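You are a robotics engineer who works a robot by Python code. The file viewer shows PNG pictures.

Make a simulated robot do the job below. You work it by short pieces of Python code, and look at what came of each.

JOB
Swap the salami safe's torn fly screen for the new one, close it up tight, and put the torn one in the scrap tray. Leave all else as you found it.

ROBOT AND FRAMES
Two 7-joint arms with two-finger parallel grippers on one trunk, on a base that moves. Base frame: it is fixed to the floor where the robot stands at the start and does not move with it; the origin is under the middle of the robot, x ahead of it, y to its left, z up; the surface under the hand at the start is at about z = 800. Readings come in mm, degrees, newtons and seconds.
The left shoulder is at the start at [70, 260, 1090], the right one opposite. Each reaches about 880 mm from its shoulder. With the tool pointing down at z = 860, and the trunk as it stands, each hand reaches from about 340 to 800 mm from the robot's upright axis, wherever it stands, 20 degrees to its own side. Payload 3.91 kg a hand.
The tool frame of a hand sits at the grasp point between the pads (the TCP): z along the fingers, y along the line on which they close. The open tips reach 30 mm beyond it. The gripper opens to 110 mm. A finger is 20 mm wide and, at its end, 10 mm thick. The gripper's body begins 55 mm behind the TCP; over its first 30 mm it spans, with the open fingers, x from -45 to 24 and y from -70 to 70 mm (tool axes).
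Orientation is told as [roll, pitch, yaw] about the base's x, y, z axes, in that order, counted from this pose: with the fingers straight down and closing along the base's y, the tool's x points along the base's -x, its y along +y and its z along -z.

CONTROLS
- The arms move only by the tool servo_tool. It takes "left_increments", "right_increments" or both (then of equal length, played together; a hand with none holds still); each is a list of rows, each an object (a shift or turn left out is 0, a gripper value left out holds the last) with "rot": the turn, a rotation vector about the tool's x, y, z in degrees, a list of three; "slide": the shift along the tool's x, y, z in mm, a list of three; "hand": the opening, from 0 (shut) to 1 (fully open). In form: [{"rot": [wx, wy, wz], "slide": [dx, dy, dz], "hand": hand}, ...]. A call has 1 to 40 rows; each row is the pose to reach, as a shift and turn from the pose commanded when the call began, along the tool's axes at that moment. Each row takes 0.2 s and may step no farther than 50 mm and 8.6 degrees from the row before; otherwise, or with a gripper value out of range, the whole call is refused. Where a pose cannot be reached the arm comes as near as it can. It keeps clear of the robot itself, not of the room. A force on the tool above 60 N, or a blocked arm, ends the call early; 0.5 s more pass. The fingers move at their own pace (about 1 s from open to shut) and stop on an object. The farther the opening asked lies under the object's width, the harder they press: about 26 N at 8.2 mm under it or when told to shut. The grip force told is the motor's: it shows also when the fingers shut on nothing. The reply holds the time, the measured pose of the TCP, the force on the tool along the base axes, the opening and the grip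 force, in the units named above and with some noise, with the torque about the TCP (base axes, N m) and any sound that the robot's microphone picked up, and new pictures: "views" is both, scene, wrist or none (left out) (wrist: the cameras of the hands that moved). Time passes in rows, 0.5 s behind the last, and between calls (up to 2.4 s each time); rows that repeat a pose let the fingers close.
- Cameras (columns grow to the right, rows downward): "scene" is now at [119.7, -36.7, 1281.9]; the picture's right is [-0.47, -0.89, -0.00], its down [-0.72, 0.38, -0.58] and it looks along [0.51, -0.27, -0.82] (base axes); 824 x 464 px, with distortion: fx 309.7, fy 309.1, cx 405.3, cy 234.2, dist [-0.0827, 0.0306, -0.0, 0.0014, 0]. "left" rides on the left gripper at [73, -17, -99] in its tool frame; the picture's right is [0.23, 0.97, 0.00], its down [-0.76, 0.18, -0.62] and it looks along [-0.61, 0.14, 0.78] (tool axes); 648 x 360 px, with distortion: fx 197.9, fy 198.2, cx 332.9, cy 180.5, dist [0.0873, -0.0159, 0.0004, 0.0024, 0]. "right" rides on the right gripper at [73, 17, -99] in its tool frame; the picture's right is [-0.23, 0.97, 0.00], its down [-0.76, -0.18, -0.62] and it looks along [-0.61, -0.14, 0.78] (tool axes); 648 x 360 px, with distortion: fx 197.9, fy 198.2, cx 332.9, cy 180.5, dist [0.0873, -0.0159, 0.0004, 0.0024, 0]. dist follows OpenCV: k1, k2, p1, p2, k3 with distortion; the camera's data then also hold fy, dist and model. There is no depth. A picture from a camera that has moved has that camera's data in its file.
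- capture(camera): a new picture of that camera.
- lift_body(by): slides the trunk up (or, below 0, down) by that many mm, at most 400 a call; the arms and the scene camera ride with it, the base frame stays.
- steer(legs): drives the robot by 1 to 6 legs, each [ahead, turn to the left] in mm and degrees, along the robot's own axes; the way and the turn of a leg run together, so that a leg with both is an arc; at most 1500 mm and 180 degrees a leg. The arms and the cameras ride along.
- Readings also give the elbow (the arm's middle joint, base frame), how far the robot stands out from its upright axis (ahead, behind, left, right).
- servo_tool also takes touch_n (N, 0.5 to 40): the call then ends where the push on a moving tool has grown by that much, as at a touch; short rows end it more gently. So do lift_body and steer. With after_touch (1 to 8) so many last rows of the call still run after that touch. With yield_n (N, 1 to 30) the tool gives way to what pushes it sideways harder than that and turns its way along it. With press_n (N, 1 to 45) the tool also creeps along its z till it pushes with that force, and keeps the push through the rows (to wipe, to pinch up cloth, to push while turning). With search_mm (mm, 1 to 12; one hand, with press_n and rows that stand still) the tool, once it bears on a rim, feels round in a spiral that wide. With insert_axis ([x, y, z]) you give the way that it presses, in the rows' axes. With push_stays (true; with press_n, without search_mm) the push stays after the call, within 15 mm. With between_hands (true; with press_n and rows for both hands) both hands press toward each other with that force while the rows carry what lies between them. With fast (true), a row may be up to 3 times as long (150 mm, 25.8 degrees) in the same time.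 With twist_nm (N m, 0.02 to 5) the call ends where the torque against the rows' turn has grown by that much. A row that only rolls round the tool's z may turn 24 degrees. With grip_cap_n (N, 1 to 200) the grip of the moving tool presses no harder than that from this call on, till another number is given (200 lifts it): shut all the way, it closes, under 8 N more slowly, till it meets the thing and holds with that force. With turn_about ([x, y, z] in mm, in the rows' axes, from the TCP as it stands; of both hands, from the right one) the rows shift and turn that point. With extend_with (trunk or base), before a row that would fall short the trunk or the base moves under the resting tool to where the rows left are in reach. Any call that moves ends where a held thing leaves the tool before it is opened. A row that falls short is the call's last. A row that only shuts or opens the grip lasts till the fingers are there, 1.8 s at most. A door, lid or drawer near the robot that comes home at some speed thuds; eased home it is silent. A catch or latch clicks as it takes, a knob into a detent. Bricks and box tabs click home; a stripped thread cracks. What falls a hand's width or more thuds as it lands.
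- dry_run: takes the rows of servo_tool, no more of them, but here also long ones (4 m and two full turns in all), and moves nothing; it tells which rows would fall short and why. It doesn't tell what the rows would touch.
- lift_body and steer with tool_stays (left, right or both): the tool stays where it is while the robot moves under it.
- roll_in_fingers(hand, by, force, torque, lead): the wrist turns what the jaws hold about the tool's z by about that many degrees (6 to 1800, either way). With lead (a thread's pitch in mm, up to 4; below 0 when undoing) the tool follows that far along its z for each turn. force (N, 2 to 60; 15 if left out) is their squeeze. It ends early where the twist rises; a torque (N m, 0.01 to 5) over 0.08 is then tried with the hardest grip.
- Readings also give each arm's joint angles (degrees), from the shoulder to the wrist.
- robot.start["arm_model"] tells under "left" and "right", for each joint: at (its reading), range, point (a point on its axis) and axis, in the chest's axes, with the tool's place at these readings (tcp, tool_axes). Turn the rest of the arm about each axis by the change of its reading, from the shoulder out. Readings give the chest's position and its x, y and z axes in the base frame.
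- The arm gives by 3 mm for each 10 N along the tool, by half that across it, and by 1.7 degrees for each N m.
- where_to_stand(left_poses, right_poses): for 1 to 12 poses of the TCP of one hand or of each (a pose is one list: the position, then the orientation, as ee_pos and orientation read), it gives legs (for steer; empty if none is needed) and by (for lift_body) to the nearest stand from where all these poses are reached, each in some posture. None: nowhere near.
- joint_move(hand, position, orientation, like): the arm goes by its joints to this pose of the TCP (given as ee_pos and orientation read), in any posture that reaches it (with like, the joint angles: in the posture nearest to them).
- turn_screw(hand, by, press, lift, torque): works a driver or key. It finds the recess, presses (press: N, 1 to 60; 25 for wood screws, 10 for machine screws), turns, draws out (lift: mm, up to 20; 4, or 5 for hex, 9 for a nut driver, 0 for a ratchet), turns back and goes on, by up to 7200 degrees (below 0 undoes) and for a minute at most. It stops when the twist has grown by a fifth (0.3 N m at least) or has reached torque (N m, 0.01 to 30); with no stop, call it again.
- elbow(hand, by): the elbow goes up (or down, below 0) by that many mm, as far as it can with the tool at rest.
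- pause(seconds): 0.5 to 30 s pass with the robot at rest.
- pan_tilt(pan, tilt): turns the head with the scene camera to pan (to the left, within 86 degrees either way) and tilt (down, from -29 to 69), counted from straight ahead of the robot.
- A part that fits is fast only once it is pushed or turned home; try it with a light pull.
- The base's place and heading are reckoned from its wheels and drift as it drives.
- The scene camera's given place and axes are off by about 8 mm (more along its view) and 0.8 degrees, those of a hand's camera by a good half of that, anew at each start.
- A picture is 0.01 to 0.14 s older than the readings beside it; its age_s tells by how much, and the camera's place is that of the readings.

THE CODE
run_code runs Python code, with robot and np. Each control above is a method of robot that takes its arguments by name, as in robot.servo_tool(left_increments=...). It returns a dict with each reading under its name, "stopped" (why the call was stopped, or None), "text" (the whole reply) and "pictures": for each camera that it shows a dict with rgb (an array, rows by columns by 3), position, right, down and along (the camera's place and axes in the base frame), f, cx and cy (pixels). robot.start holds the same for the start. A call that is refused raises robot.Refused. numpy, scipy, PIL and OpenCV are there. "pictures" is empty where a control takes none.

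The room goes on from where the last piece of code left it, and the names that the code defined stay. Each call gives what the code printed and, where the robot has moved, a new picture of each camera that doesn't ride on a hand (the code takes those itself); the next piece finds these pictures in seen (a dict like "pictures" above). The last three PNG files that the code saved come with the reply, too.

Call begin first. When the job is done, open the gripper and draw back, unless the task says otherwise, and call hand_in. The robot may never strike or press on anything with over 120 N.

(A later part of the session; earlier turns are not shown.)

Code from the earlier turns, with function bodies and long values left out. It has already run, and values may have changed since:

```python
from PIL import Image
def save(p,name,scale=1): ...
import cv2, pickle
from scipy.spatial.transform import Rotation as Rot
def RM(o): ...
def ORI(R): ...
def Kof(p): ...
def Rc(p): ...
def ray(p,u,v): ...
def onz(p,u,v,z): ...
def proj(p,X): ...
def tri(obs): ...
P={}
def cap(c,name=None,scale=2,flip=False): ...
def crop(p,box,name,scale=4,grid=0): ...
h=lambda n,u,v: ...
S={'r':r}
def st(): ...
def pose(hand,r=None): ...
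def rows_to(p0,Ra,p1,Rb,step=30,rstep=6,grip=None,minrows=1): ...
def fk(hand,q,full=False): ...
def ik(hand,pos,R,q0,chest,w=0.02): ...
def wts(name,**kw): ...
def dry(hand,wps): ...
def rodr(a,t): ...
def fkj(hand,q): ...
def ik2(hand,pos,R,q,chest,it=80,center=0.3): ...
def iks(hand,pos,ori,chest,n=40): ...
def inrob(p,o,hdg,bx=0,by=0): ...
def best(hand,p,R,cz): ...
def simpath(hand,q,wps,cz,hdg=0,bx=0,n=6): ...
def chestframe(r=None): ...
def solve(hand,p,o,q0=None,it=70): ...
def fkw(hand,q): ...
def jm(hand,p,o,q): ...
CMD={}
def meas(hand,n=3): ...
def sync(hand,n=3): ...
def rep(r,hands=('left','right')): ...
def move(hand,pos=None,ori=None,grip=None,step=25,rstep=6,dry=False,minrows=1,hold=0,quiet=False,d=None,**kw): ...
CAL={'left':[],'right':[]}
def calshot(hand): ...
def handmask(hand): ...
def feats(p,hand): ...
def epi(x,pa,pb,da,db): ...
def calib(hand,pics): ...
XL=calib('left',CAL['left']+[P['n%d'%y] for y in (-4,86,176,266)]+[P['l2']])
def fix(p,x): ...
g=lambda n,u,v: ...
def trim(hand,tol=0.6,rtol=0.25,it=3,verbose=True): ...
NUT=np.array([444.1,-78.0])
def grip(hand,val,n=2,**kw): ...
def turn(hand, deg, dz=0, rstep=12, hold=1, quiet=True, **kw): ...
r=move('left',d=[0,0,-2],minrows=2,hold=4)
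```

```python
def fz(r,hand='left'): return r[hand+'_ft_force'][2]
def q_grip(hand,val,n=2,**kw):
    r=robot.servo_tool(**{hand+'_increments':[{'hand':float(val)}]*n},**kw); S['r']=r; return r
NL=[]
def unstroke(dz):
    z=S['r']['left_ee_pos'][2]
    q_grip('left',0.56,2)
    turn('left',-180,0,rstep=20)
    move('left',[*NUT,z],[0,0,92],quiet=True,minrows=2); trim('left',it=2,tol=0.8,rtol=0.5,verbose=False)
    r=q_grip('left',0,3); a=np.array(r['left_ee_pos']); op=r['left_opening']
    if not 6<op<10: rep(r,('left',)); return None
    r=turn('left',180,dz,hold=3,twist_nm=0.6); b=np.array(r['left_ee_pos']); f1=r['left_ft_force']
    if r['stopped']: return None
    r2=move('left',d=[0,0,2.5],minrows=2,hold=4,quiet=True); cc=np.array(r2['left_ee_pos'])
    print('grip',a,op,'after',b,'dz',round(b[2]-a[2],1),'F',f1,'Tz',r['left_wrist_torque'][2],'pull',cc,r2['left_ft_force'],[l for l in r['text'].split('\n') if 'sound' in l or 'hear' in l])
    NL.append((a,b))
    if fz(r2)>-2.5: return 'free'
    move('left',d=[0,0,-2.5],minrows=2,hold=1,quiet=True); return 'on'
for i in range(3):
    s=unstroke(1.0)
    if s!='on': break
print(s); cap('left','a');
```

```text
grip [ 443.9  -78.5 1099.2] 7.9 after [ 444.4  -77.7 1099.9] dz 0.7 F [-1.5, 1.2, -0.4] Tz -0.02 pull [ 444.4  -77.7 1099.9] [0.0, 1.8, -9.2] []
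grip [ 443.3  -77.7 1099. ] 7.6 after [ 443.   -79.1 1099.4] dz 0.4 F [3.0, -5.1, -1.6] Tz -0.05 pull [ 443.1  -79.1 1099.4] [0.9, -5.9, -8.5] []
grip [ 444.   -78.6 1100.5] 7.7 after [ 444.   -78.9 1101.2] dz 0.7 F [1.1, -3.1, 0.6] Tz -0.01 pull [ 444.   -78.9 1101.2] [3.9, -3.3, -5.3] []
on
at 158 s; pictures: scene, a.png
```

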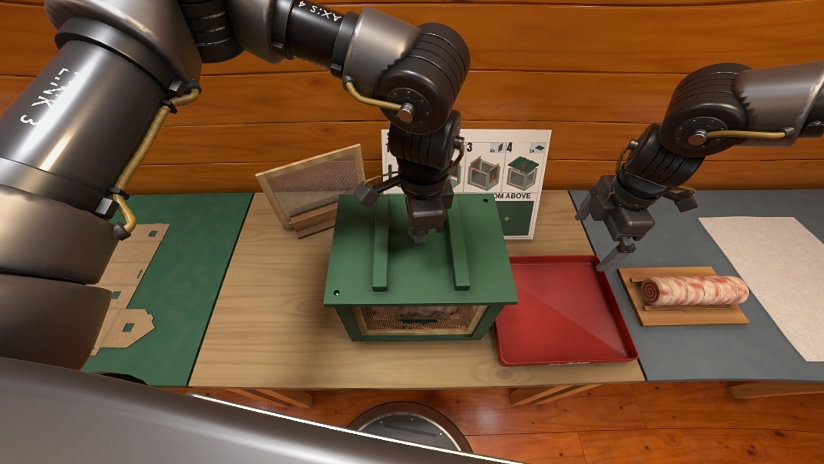

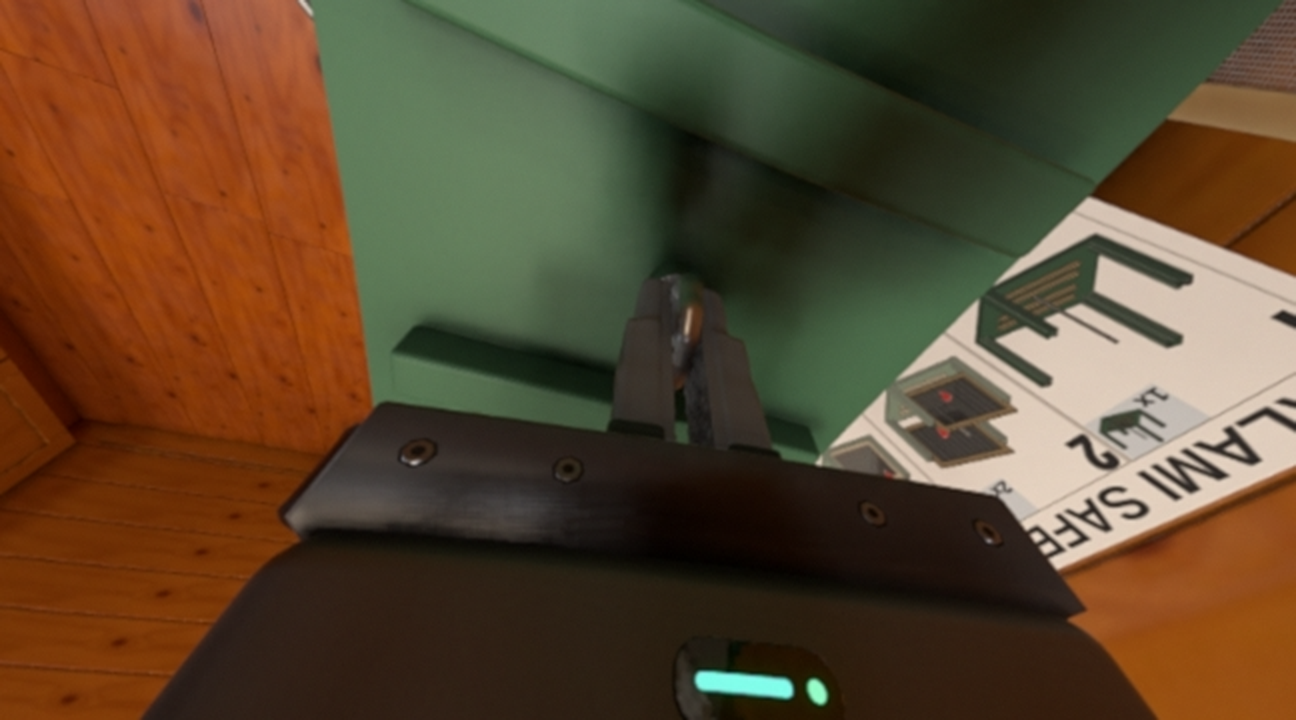

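```python
cnt=4
def unstroke():
    global cnt
    z=1098.8+0.625*cnt
    q_grip('left',0.56,2)
    turn('left',-180,0,rstep=20)
    move('left',[*NUT,z],[0,0,92],quiet=True,minrows=2); trim('left',it=2,tol=0.8,rtol=0.5,verbose=False)
    r=q_grip('left',0,3); a=np.array(r['left_ee_pos']); op=r['left_opening']
    if not 6<op<10: rep(r,('left',)); return None
    r=turn('left',180,0.9,hold=3,twist_nm=0.6); b=np.array(r['left_ee_pos']); f1=r['left_ft_force']
    if r['stopped']: return None
    cnt+=1
    r2=move('left',d=[0,0,2.5],minrows=2,hold=4,quiet=True); cc=np.array(r2['left_ee_pos'])
    print(cnt,'grip',a,op,'after',b,'dz',round(b[2]-a[2],1),'F',f1,'Tz',r['left_wrist_torque'][2],'pull',cc,r2['left_ft_force'],[l for l in r['text'].split('\n') if 'sound' in l or 'hear' in l])
    NL.append((a,b))
    if fz(r2)>-2.5 or cc[2]-b[2]>1.0: return 'free'
    move('left',d=[0,0,-2.5],minrows=2,hold=1,quiet=True); return 'on'
for i in range(6):
    s=unstroke()
    if s!='on': break
print(s); cap('left','a');
```

```text
5 grip [ 444.9  -76.5 1101.3] 7.7 after [ 445.1  -80.8 1101.7] dz 0.4 F [3.2, -8.9, -1.0] Tz -0.03 pull [ 445.2  -80.7 1101.7] [2.2, -8.8, -8.5] []
6 grip [ 444.4  -78.7 1101.2] 7.5 after [ 444.5  -79.2 1101.5] dz 0.3 F [-1.5, -0.2, -5.1] Tz 0.03 pull [ 444.5  -79.3 1101.5] [-3.7, 0.5, -8.7] []
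7 grip [ 444.3  -80.1 1100.9] 7.6 after [ 444.4  -76.6 1102.5] dz 1.6 F [3.1, 3.3, 1.1] Tz -0.06 pull [ 444.4  -76.6 1102.5] [3.2, 4.0, -3.9] []
8 grip [ 444.3  -77.  1102.3] 7.6 after [ 443.1  -78.6 1103.1] dz 0.8 F [-0.2, -4.5, 0.1] Tz -0.03 pull [ 443.1  -78.6 1103.1] [1.5, -3.5, -4.5] []
9 grip [ 444.1  -77.4 1102.9] 7.7 after [ 444.1  -78.9 1104.1] dz 1.2 F [-1.1, -2.7, 0.0] Tz -0.06 pull [ 444.2  -78.9 1104.1] [-5.0, -3.8, -6.3] []
10 grip [ 443.9  -77.6 1104.7] 7.8 after [ 445.5  -77.5 1105.7] dz 1.0 F [0.3, -0.4, 0.6] Tz 0.0 pull [ 444.8  -78.3 1107.5] [-0.3, 0.0, -1.3] []
free
at 251 s; pictures: scene, a.png
```

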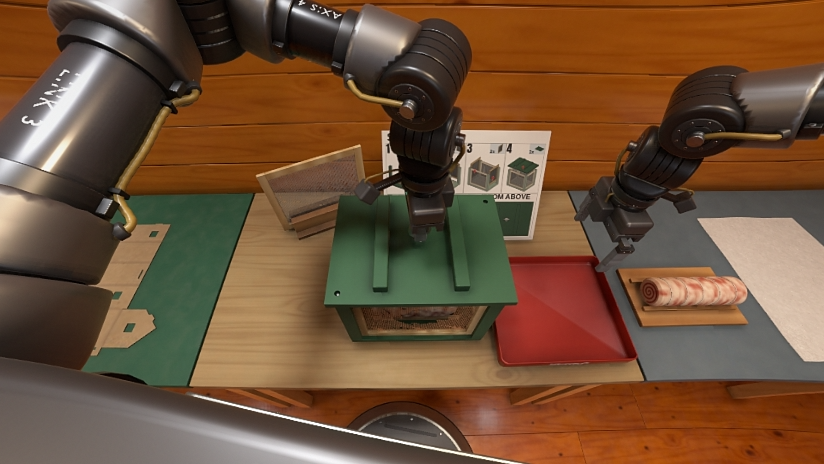

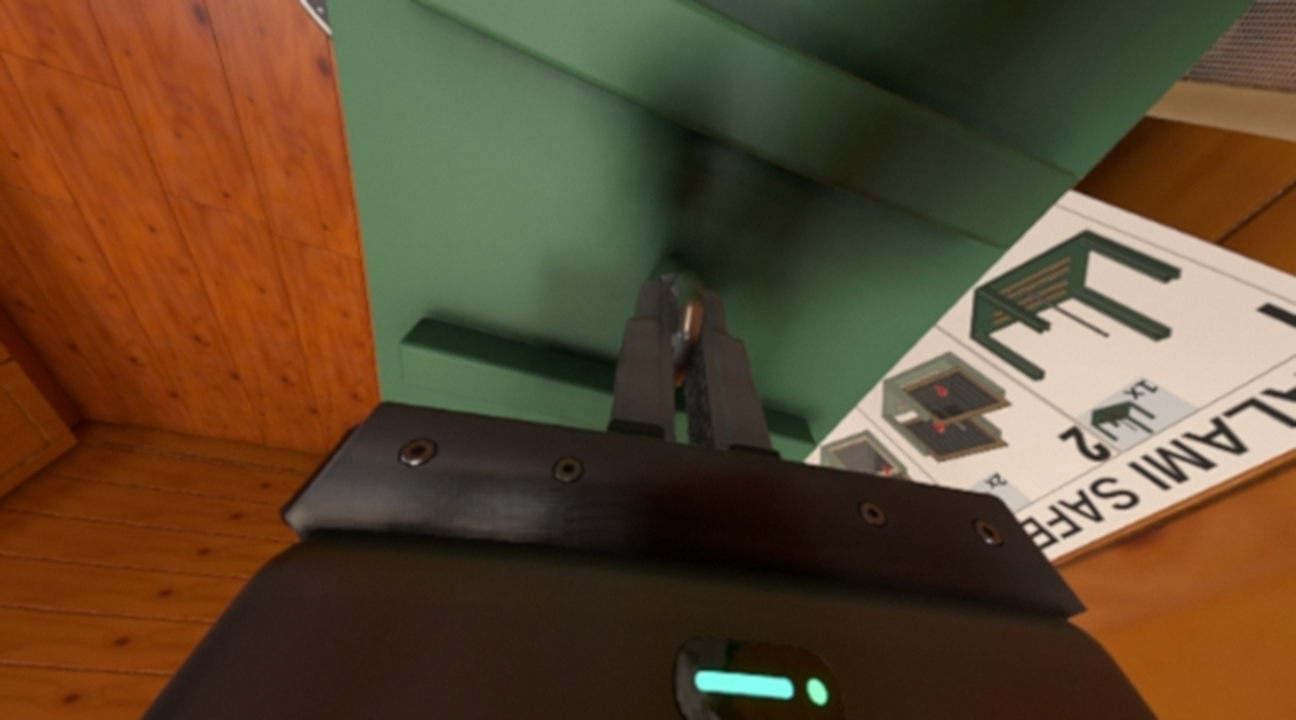

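```python
r=move('left',d=[0,0,8],step=1.5,hold=2,touch_n=5)
if not r['stopped']:
    r=move('left',d=[0,0,45],step=8,hold=2,touch_n=6)
p=cap('left','nutup'); p['tcp']=pose('left')
p=cap('scene','sc'); crop(p,(340,150,500,290),'b.png',7)
```

```text
left pos [ 444.5  -78.8 1113.7] ori [  0.    0.1 -88. ] F [ 0.6  0.7 -0.4] T [-0.01, 0.01, 0.0] open 7.8 grip 26.0 q [ 107    5 -106  108  -72   12  119]
left pos [ 444.7  -76.9 1160.4] ori [  0.    0.1 -88. ] F [ 0.2  0.8 -0.7] T [0.01, 0.04, 0.01] open 7.8 grip 25.8 q [ 114    6 -106  109  -70   19  120]
at 255 s; pictures: scene, nutup.png, sc.png, b.png
```

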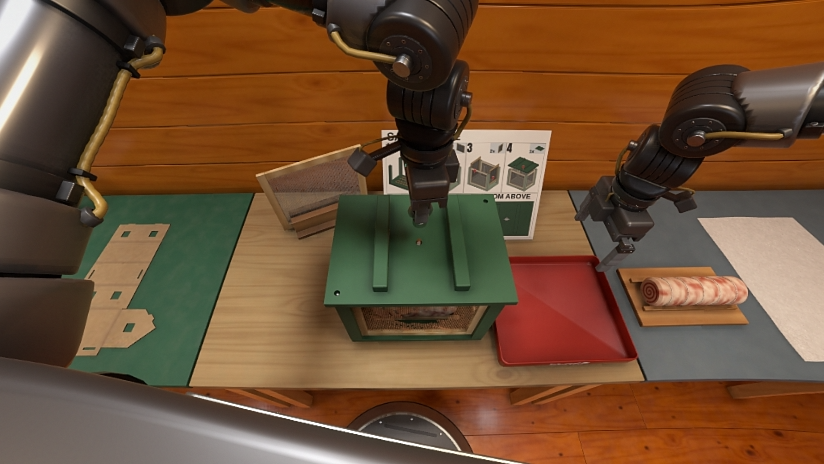

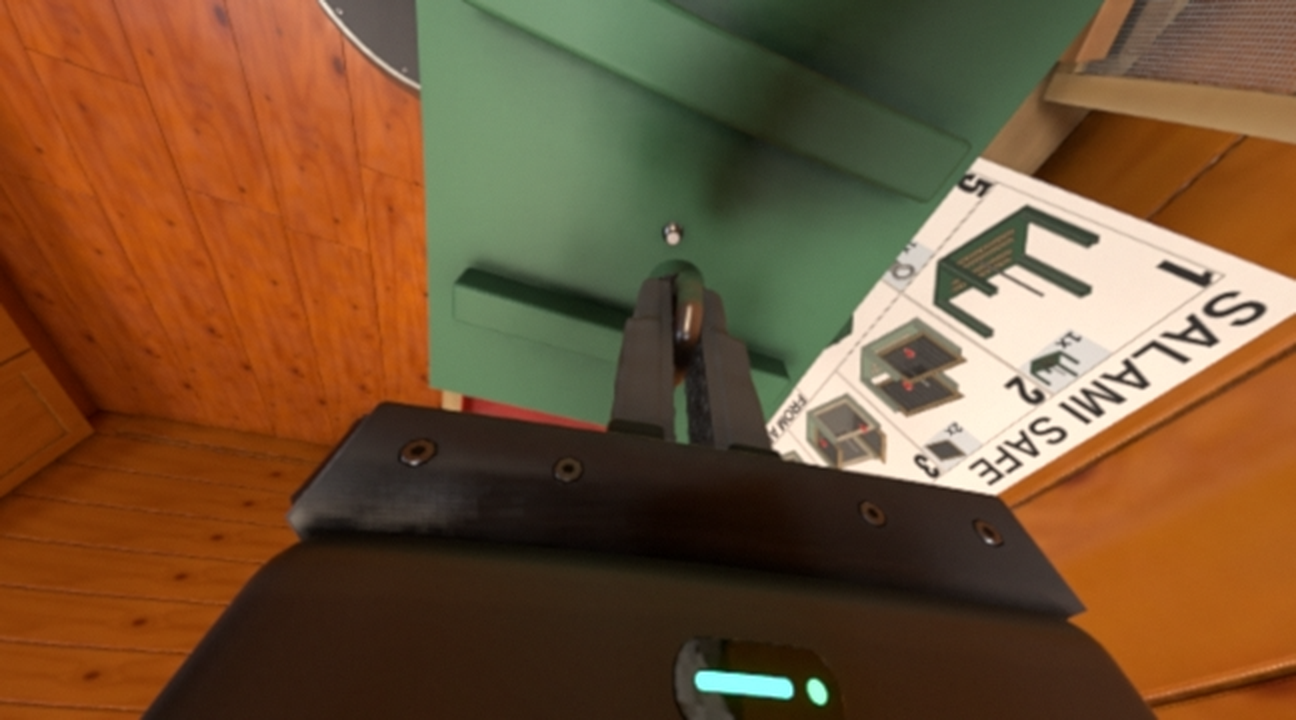

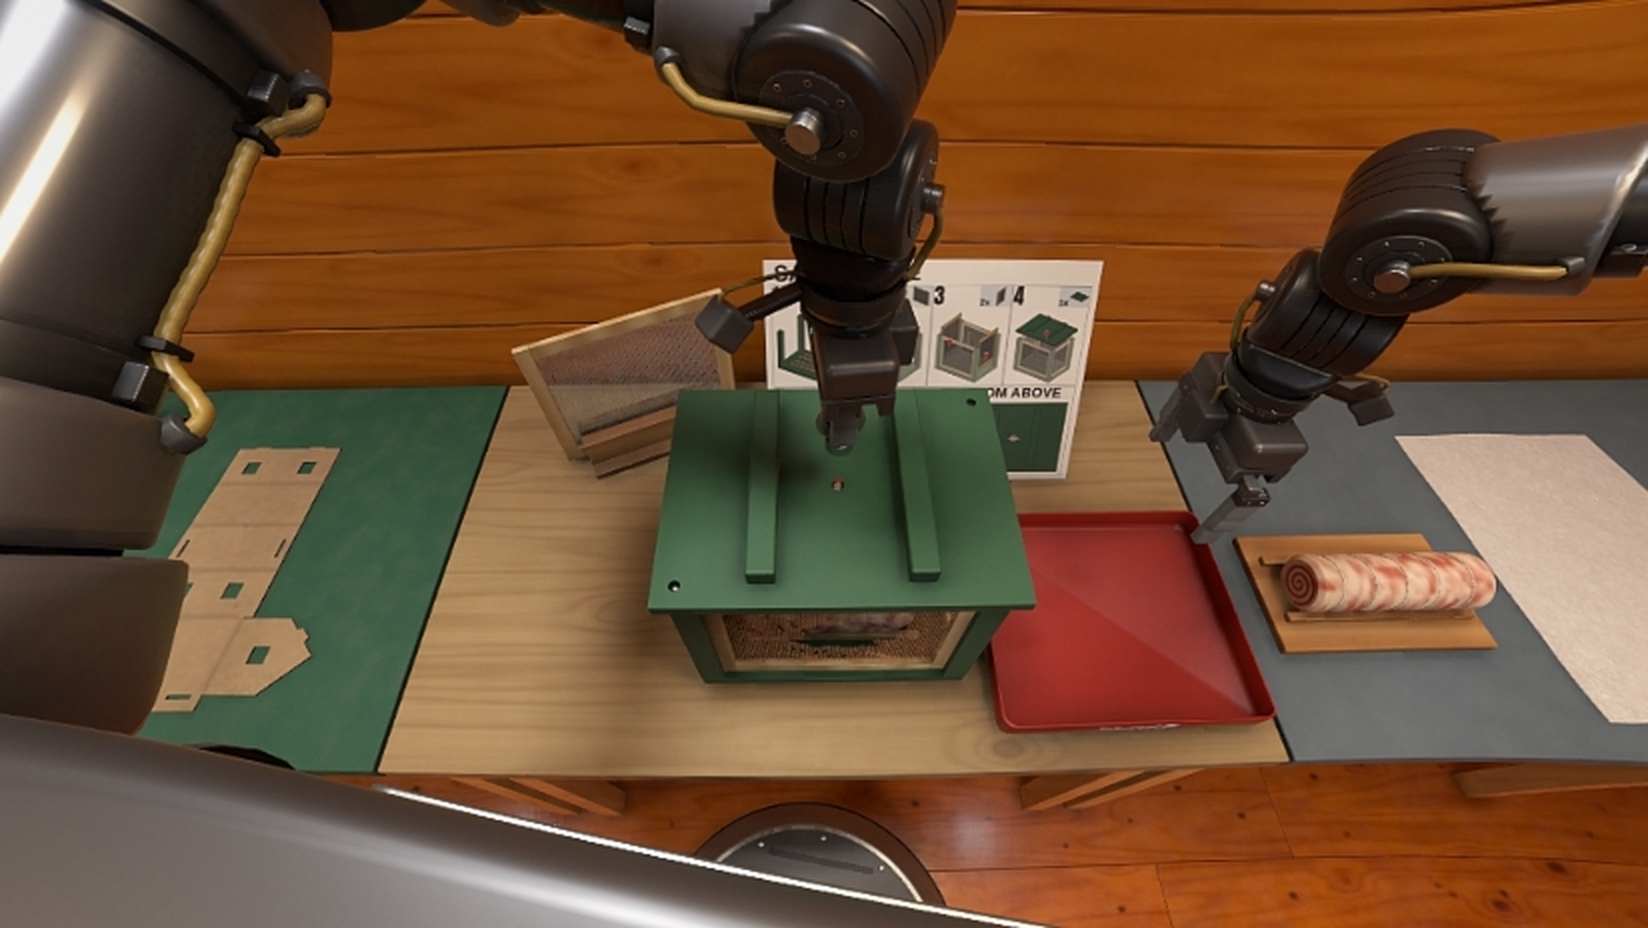

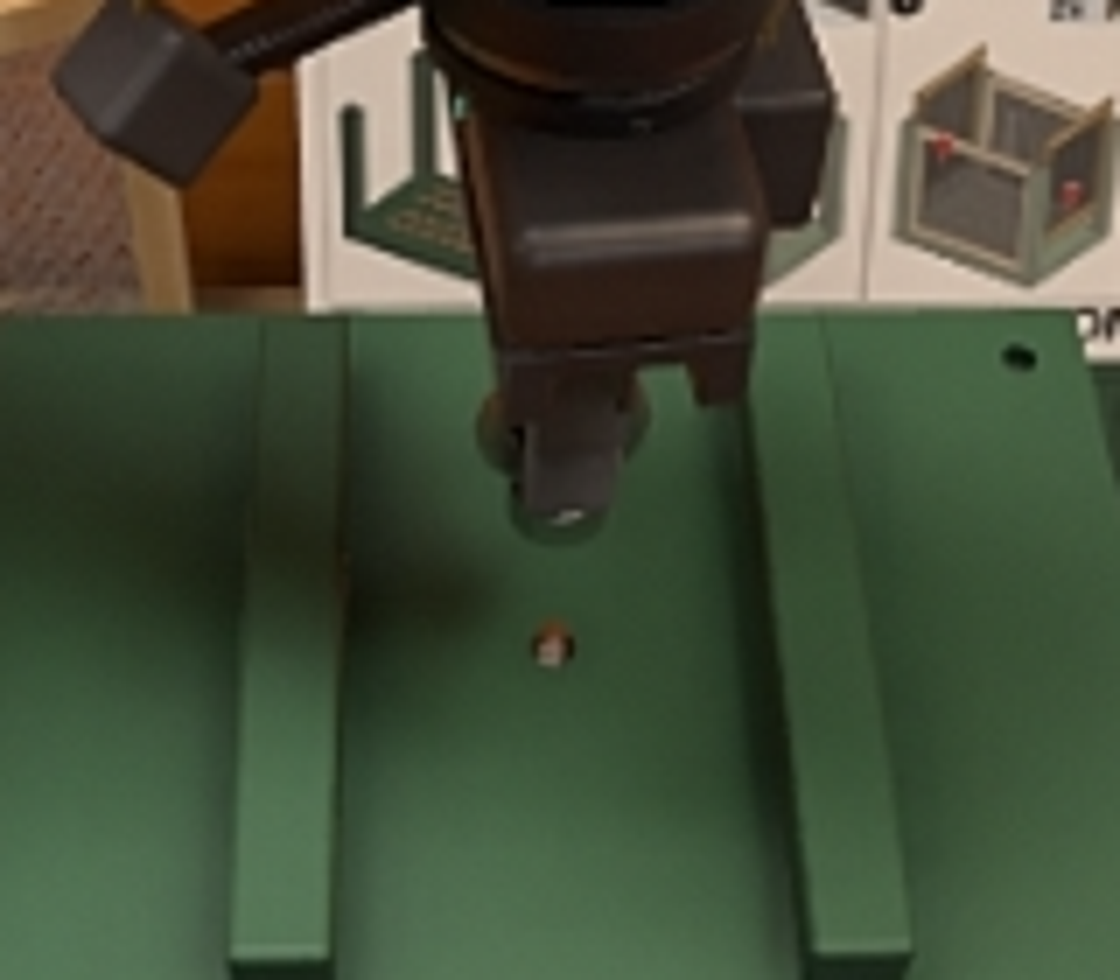

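```python
print('cardboard',[onz(*h('s5',u,v),800) for u,v in [(338,448),(255,615),(310,655)]])
print('seam',[onz(*h('s5',u,v),800) for u,v in [(379,772),(506,386)]])
print('stand',[onz(*h('s5',u,v),800) for u,v in [(598,477),(575,460)]])
print('safe',[onz(*h('s5',u,v),800) for u,v in [(705,682),(965,680)]])
p=fix(P['nutup'],XL); print('rod',onz(p,672/2,238/2,1056))
move('left',[520,300,1160],[0,0,176],dry=True)
print(solve('left',[590,380,845],[0,0,176]),solve('left',[590,380,845],[0,0,266]),solve('left',[500,250,830],[0,0,86]))
```

```text
cardboard [array([738. , 661.1, 800. ]), array([467.2, 675.9, 800. ]), array([407.9, 581.4, 800. ])]
seam [array([266. , 452.1, 800. ]), array([843. , 417.5, 800. ])]
stand [array([647.9, 243.9, 800. ]), array([681.6, 281.8, 800. ])]
safe [array([341.9,  86.6, 800. ]), array([ 317.5, -217.9,  800. ])]
rod [ 445.   -80.2 1056. ]
every row is in reach
(array([ 62.5,  56.7, -94.3,  72.3, -59.4,  -6. , -64.6]), np.float64(7.212621278796132e-13), np.float64(24.640337398454037)) (array([ 62.3,  56.7, -93.8,  72.3, -59.5,  -6.2,  25.3]), np.float64(2.3437142008433856e-13), np.float64(24.46813437563958)) (array([  62.2,   50.9, -101. ,   97.3,  -58.9,  -21. , -127. ]), np.float64(2.666192676669783e-13), np.float64(25.129584318977223))
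at 255 s; pictures: scene
```

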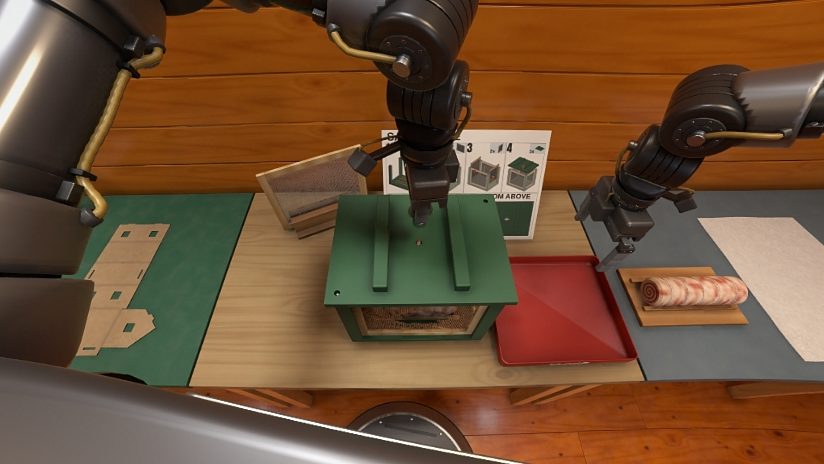

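```python
move('left',[520,250,1170],quiet=True)
move('left',[560,490,1100],quiet=True)
move('left',[560,490,875]); trim('left',it=2)
r=move('left',[560,490,835],step=1.2,touch_n=2.5)
r=robot.pause(seconds=1);rep(r,('left',))
cap('left','a');
```

```text
left pos [556.  490.8 872.1] ori [  0.1   0.  -88. ] F [ 0.3 -0.8 -1.4] T [0.03, 0.03, 0.01] open 7.8 grip 26.1 q [  79   67 -123   76  -47    6   29]
 trim 2 err [-0.2  0.6 -0.7] [0.0, 0.0, 0.0] F [0.5, 0.7, 0.0] T [0.01, -0.01, 0.0]
  (resynced; target was [560. 490. 835.] )
left pos [561.4 487.  844.8] ori [  0.   0. -88.] F [-0.9 -0.7  0.5] T [-0.02, 0.01, 0.03] open 7.8 grip 25.8 q [  74   64 -122   70  -44    7   29]
  >> stopped in row 28 (left hand): the force on the tool changed by as much as was asked; the commanded pose now lies on the row's line, as far along as the tool got ["stopped in row 28 (left hand): the force on the tool changed by as much as was asked; the commanded pose now lies on the row's line, as far along as the tool got"]
left pos [561.4 487.  844.8] ori [  0.   0. -88.] F [0.6 0.9 1. ] T [0.01, 0.0, -0.01] open 7.8 grip 25.9 q [  74   64 -122   70  -44    7   29]
at 273 s; pictures: scene, a.png
```

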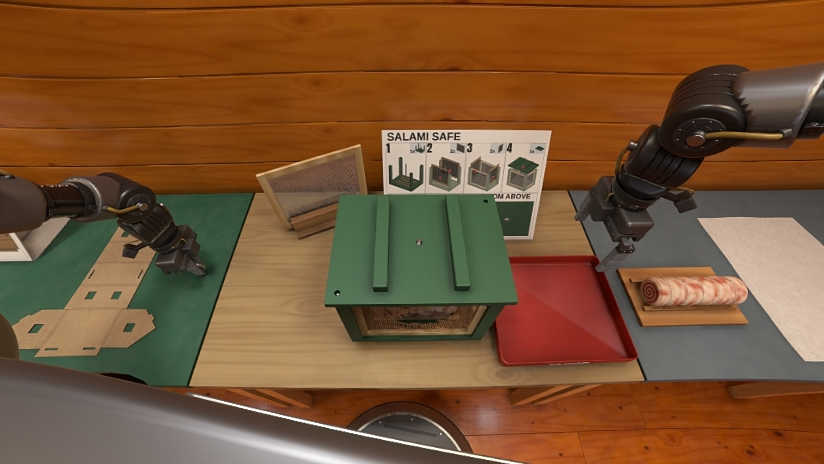

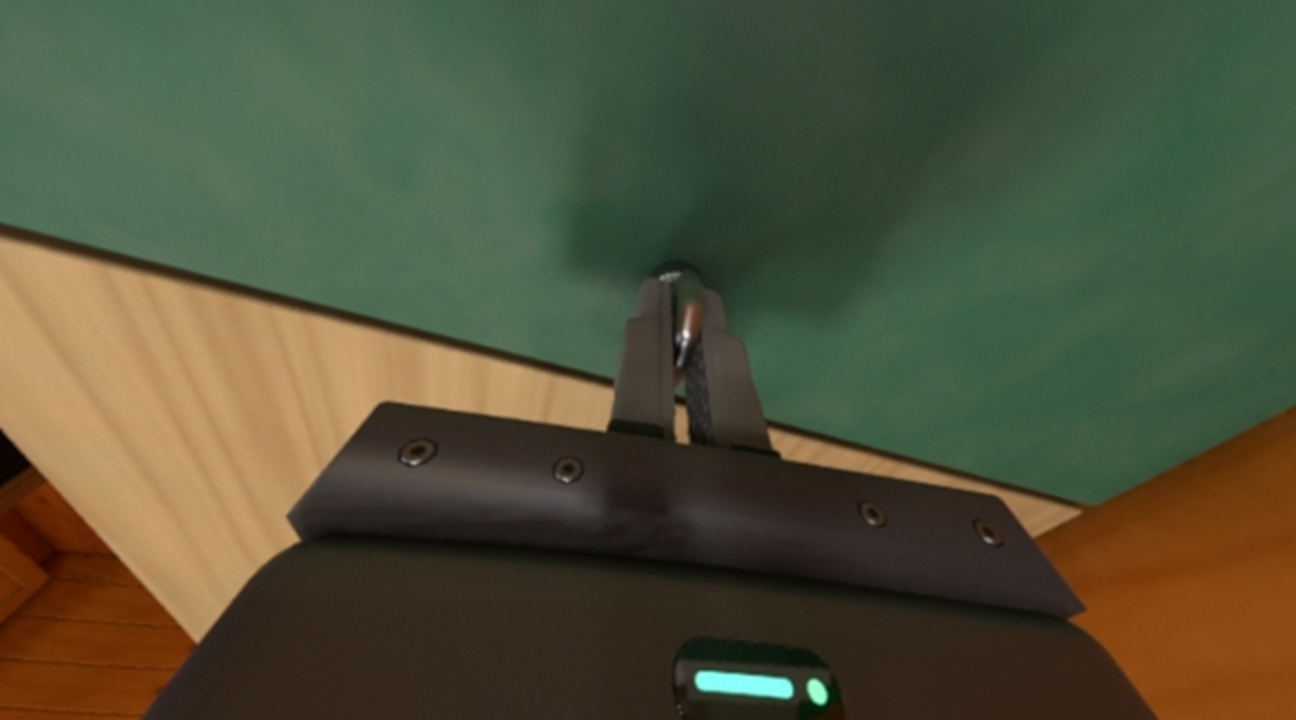

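```python
r=move('left',d=[0,0,-0.8],hold=3)
if fz(r)>0.8:
    NUTPARK=pose('left')
    grip('left',0.12,3); grip('left',0.45,2)
    cap('left','a')
    move('left',d=[0,0,30],step=8,quiet=True); move('left',d=[0,0,70])
    p=cap('left','nutpark')
```

```text
left pos [561.4 487.  844.8] ori [  0.   0. -88.] F [0.7 0.3 0.8] T [-0.02, 0.01, -0.03] open 7.8 grip 26.6 q [  74   64 -122   70  -44    7   29]
at 274 s; pictures: scene
```

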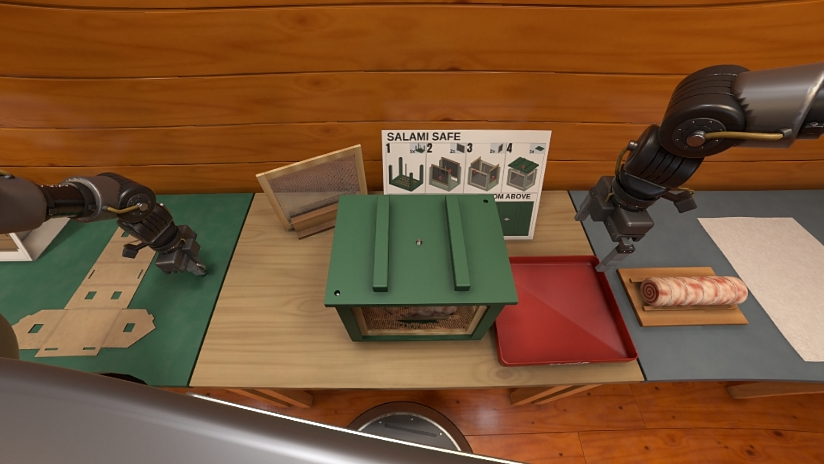

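```python
NUTPARK=pose('left')
grip('left',0.12,3); grip('left',0.45,2)
cap('left','a')
move('left',d=[0,0,30],step=8,quiet=True); move('left',d=[0,0,70])
p=cap('left','nutpark')
```

```text
left pos [562.6 488.6 845.7] ori [  0.   0. -88.] F [-0.1 -0.1 -0.4] T [0.03, 0.01, 0.03] open 13.0 grip 0.1 q [  74   64 -122   70  -44    7   29]
left pos [561.6 489.  844.6] ori [  0.   0. -88.] F [ 0.1 -0.3 -0.3] T [-0.01, 0.04, 0.04] open 49.5 grip 0.1 q [  74   64 -122   70  -44    7   28]
left pos [562.3 486.7 946.2] ori [  0.1   0.  -88. ] F [ 0.2  0.3 -0.2] T [-0.04, 0.02, 0.0] open 49.5 grip 0.1 q [  88   72 -118   82  -61    3   28]
at 278 s; pictures: scene, a.png, nutpark.png
```

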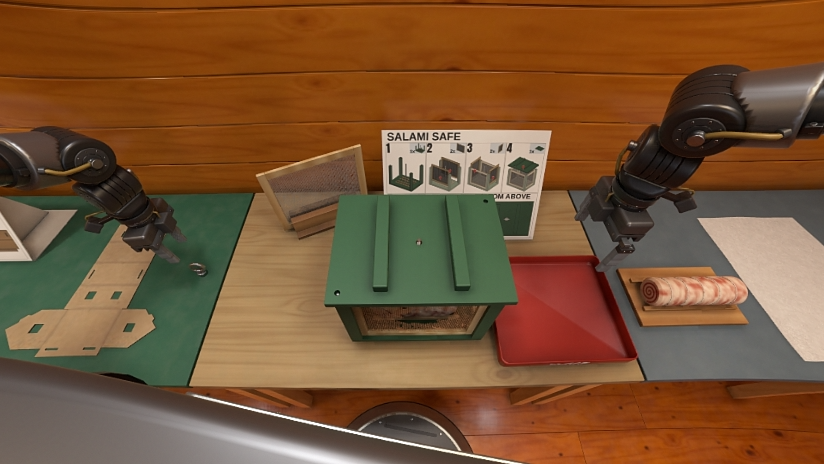

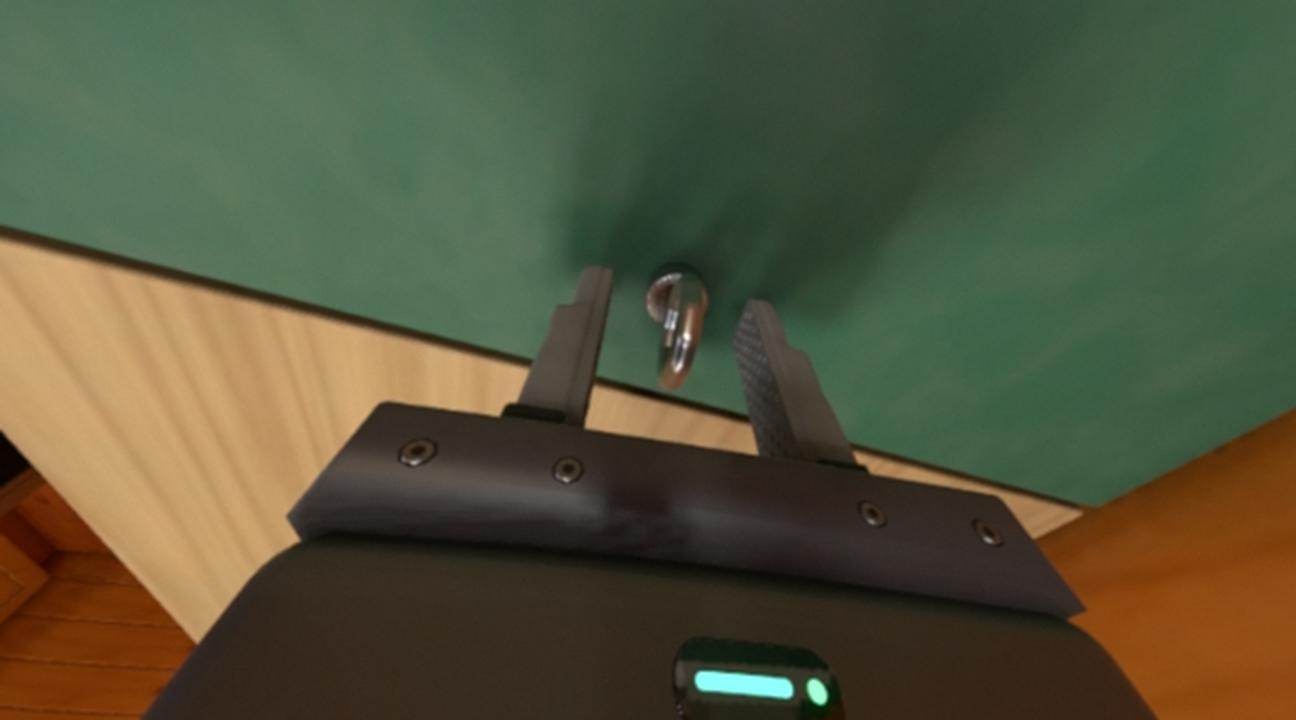

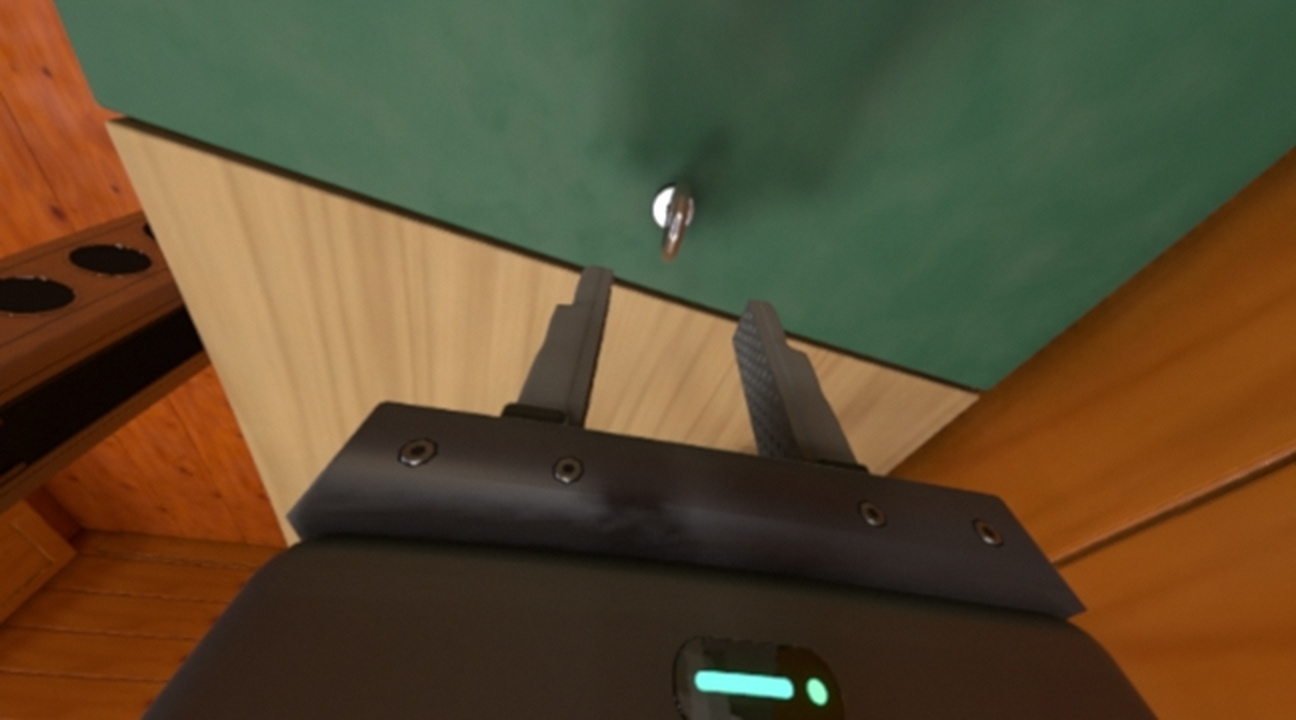

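```python
from PIL import ImageDraw
def shot(hand,name,scale=2):
    r=robot.pause(seconds=0.6);S['r']=r
    p=robot.capture(camera=hand)['pictures'][hand];p['tcp']=pose(hand);CAL[hand].append(p)
    p=fix(p,XC[hand]);P[name]=p
    if scale: save(p,name+'.png',scale)
    return p
XC={'left':XL,'right':np.zeros(6)}
def ortho(p,O,U,V,ur,vr,res=0.5,grid=20,lab=True):
    # image column = u, row = -v
    us=np.arange(ur[0],ur[1],res);vs=np.arange(vr[1],vr[0],-res)
    uu,vv=np.meshgrid(us,vs);X=np.array(O,float)+uu[...,None]*np.array(U,float)+vv[...,None]*np.array(V,float)
    c=(X-p['position'])@Rc(p);z=c[...,2];x=c[...,0]/np.maximum(z,1e-3);y=c[...,1]/np.maximum(z,1e-3)
    k1,k2,p1,p2,k3=p['dist'];r2=x*x+y*y;f=1+k1*r2+k2*r2*r2
    mx=(x*f+2*p1*x*y+p2*(r2+2*x*x))*p['f']+p['cx'];my=(y*f+p1*(r2+2*y*y)+2*p2*x*y)*p['fy']+p['cy']
    bad=(z<=1)|(r2>4);mx[bad]=-9;my[bad]=-9
    im=Image.fromarray(cv2.remap(p['rgb'],mx.astype(np.float32),my.astype(np.float32),cv2.INTER_CUBIC))
    if grid:
        d=ImageDraw.Draw(im)
        for u in range(int(np.ceil(ur[0]/grid))*grid,int(ur[1]),grid):
            for v in range(int(np.ceil(vr[0]/grid))*grid,int(vr[1]),grid):
                a,b=(u-ur[0])/res,(vr[1]-v)/res;d.line([a-2,b,a+2,b],fill=(255,255,0));d.line([a,b-2,a,b+2],fill=(255,255,0))
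            if lab:d.text(((u-ur[0])/res-6,0),str(u),fill=(255,255,255))
        for v in range(int(np.ceil(vr[0]/grid))*grid,int(vr[1]),grid):
            if lab:d.text((0,(vr[1]-v)/res-5),str(v),fill=(255,255,255))
    return im
def mont(ims,cols,name):
    w=max(i.width for i in ims);hh=max(i.height for i in ims);M=Image.new('RGB',(w*cols,hh*((len(ims)+cols-1)//cols)))
    for i,im in enumerate(ims):M.paste(im,((i%cols)*w,(i//cols)*hh))
    M.save(name)
def axes(yaw):
    a=np.radians(yaw);return np.array([np.sin(a),-np.cos(a),0]),np.array([np.cos(a),np.sin(a),0])  # right, ahead
move('left',[470,330,1000],[0,0,266],quiet=True); shot('left','lside')
move('left',[470,250,1170],quiet=True)
move('left',[400,-20,1200],[0,0,176],quiet=True); shot('left','lid1')
U,V=axes(-4.5)
ims=[ortho(p,[*NUT,1063],U,V,(-180,180),(-140,140),0.5) for p in [P['lid1'],fix(P['n-4'],XL),fix(P['n86'],XL),fix(P['n266'],XL)]]
mont(ims,2,'a.png')
```

```text
at 287 s; pictures: scene, lside.png, lid1.png, a.png
```

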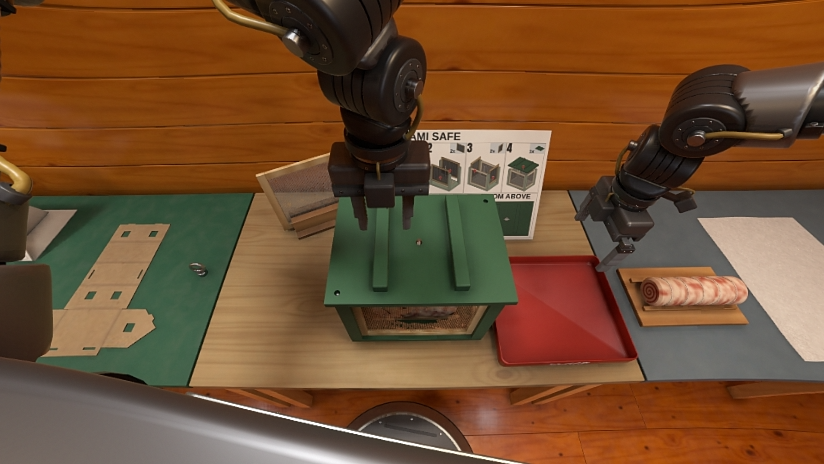

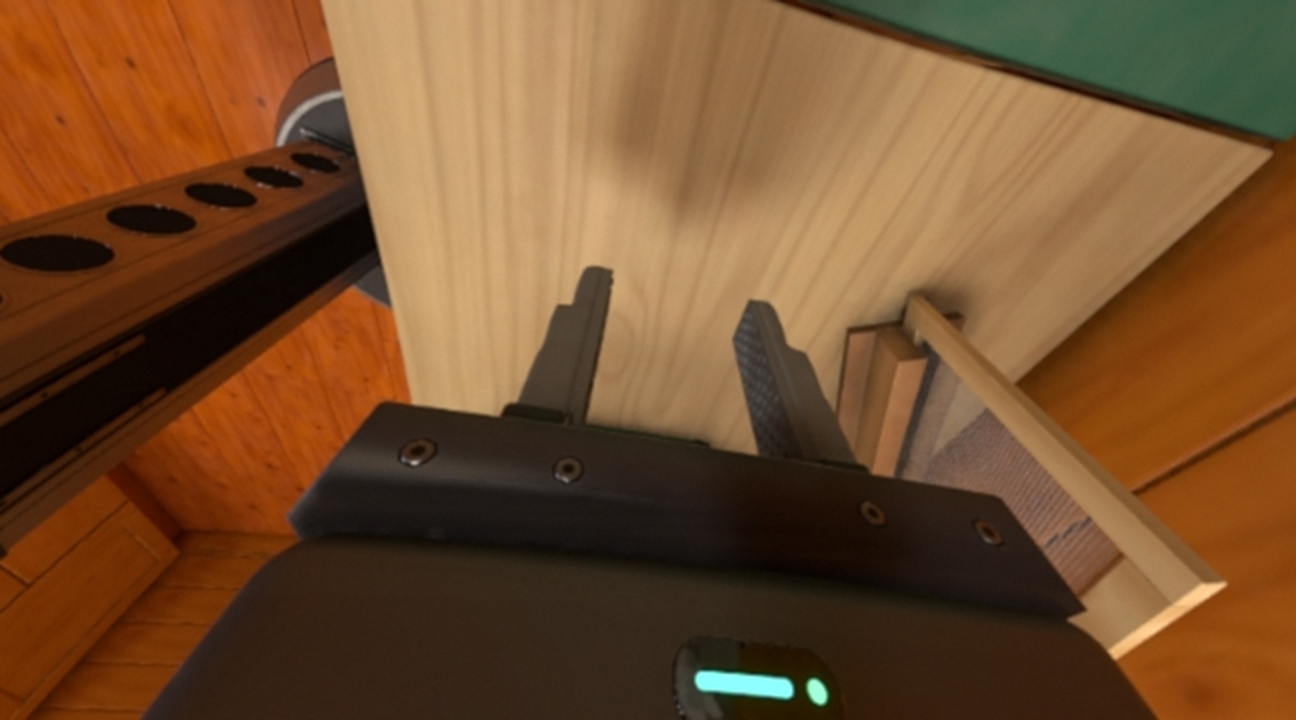

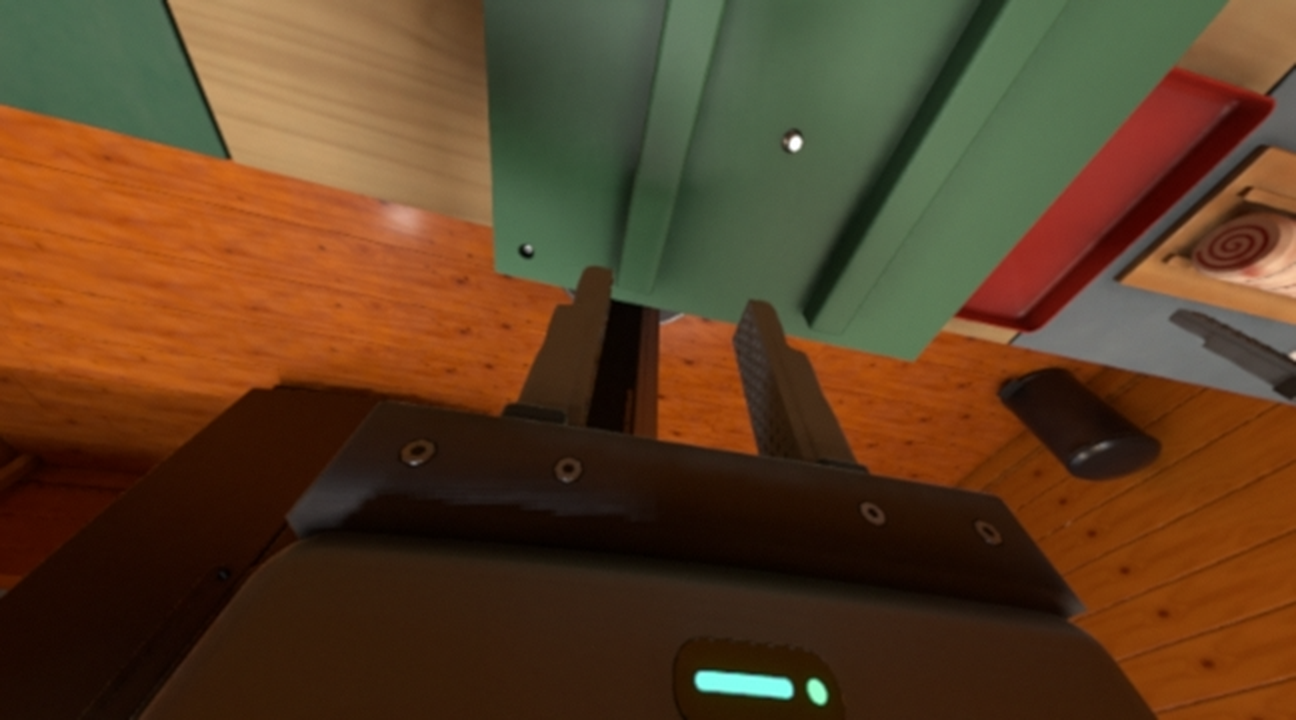

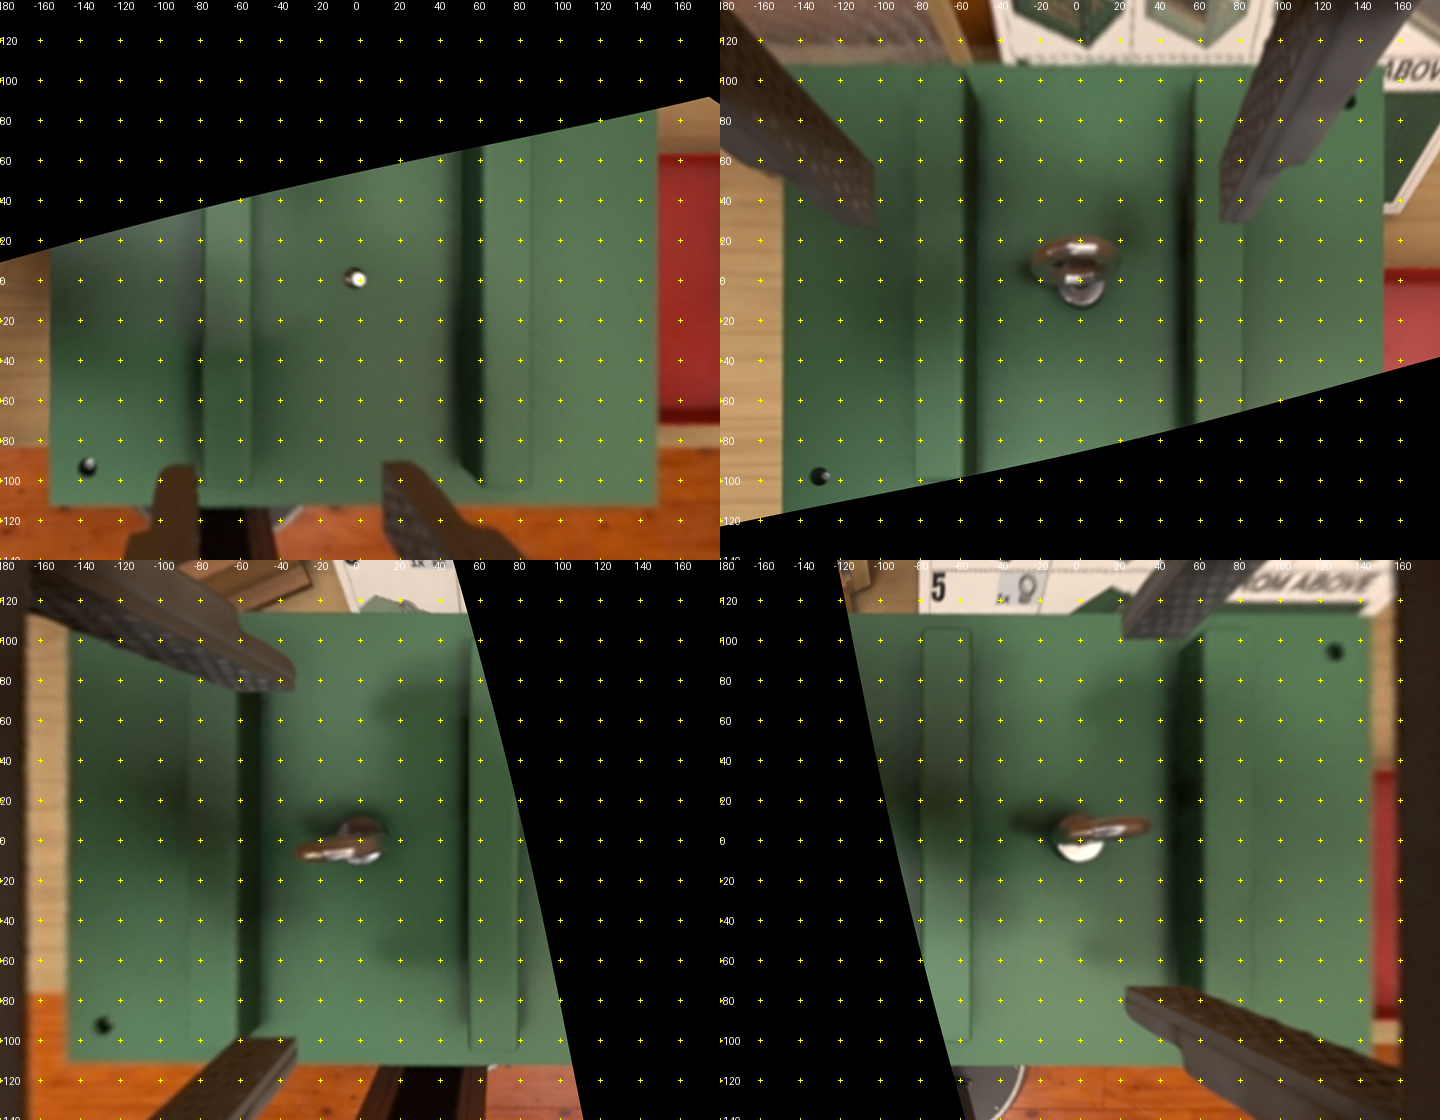

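```python
BAT=np.array([*NUT,0])+U*(-66.5)
print(BAT)
move('left',[BAT[0],BAT[1],1125],[0,0,175.5],grip=0.42,quiet=True);trim('left',it=2)
shot('left','bat0')
move('left',[BAT[0],BAT[1],1088],step=8,touch_n=4);trim('left',it=1)
r=move('left',[BAT[0],BAT[1],1068],step=1,touch_n=2.5)
shot('left','bat1');
```

```text
[449.3 -11.7   0. ]
 trim 2 err [ 0.2 -0.2 -1.7] [-0.1, -0.1, -0.2] F [-0.1, -0.1, 0.2] T [0.0, 0.01, 0.02]
left pos [ 447.8  -11.2 1090.1] ori [ -0.1   0.1 175.3] F [-0.3 -0.2  0.6] T [0.02, 0.0, 0.04] open 45.6 grip 0.1 q [ 110   13 -116  118  -62    8   23]
 trim 1 err [-0.4 -0.7  1.8] [-0.1, -0.1, -0.2] F [-0.1, -0.5, 0.0] T [-0.01, -0.04, -0.01]
  (resynced; target was [ 449.3  -11.7 1068. ] )
left pos [ 450.   -12.9 1083.6] ori [ -0.1   0.1 175.3] F [-0.3  0.1  1.4] T [-0.05, 0.03, -0.02] open 45.6 grip 0.0 q [ 110   12 -116  117  -62    7   22]
  >> stopped in row 5 (left hand): the force on the tool changed by as much as was asked; the commanded pose now lies on the row's line, as far along as the tool got ["stopped in row 5 (left hand): the force on the tool changed by as much as was asked; the commanded pose now lies on the row's line, as far along as the tool got"]
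at 298 s; pictures: scene, bat0.png, bat1.png
```

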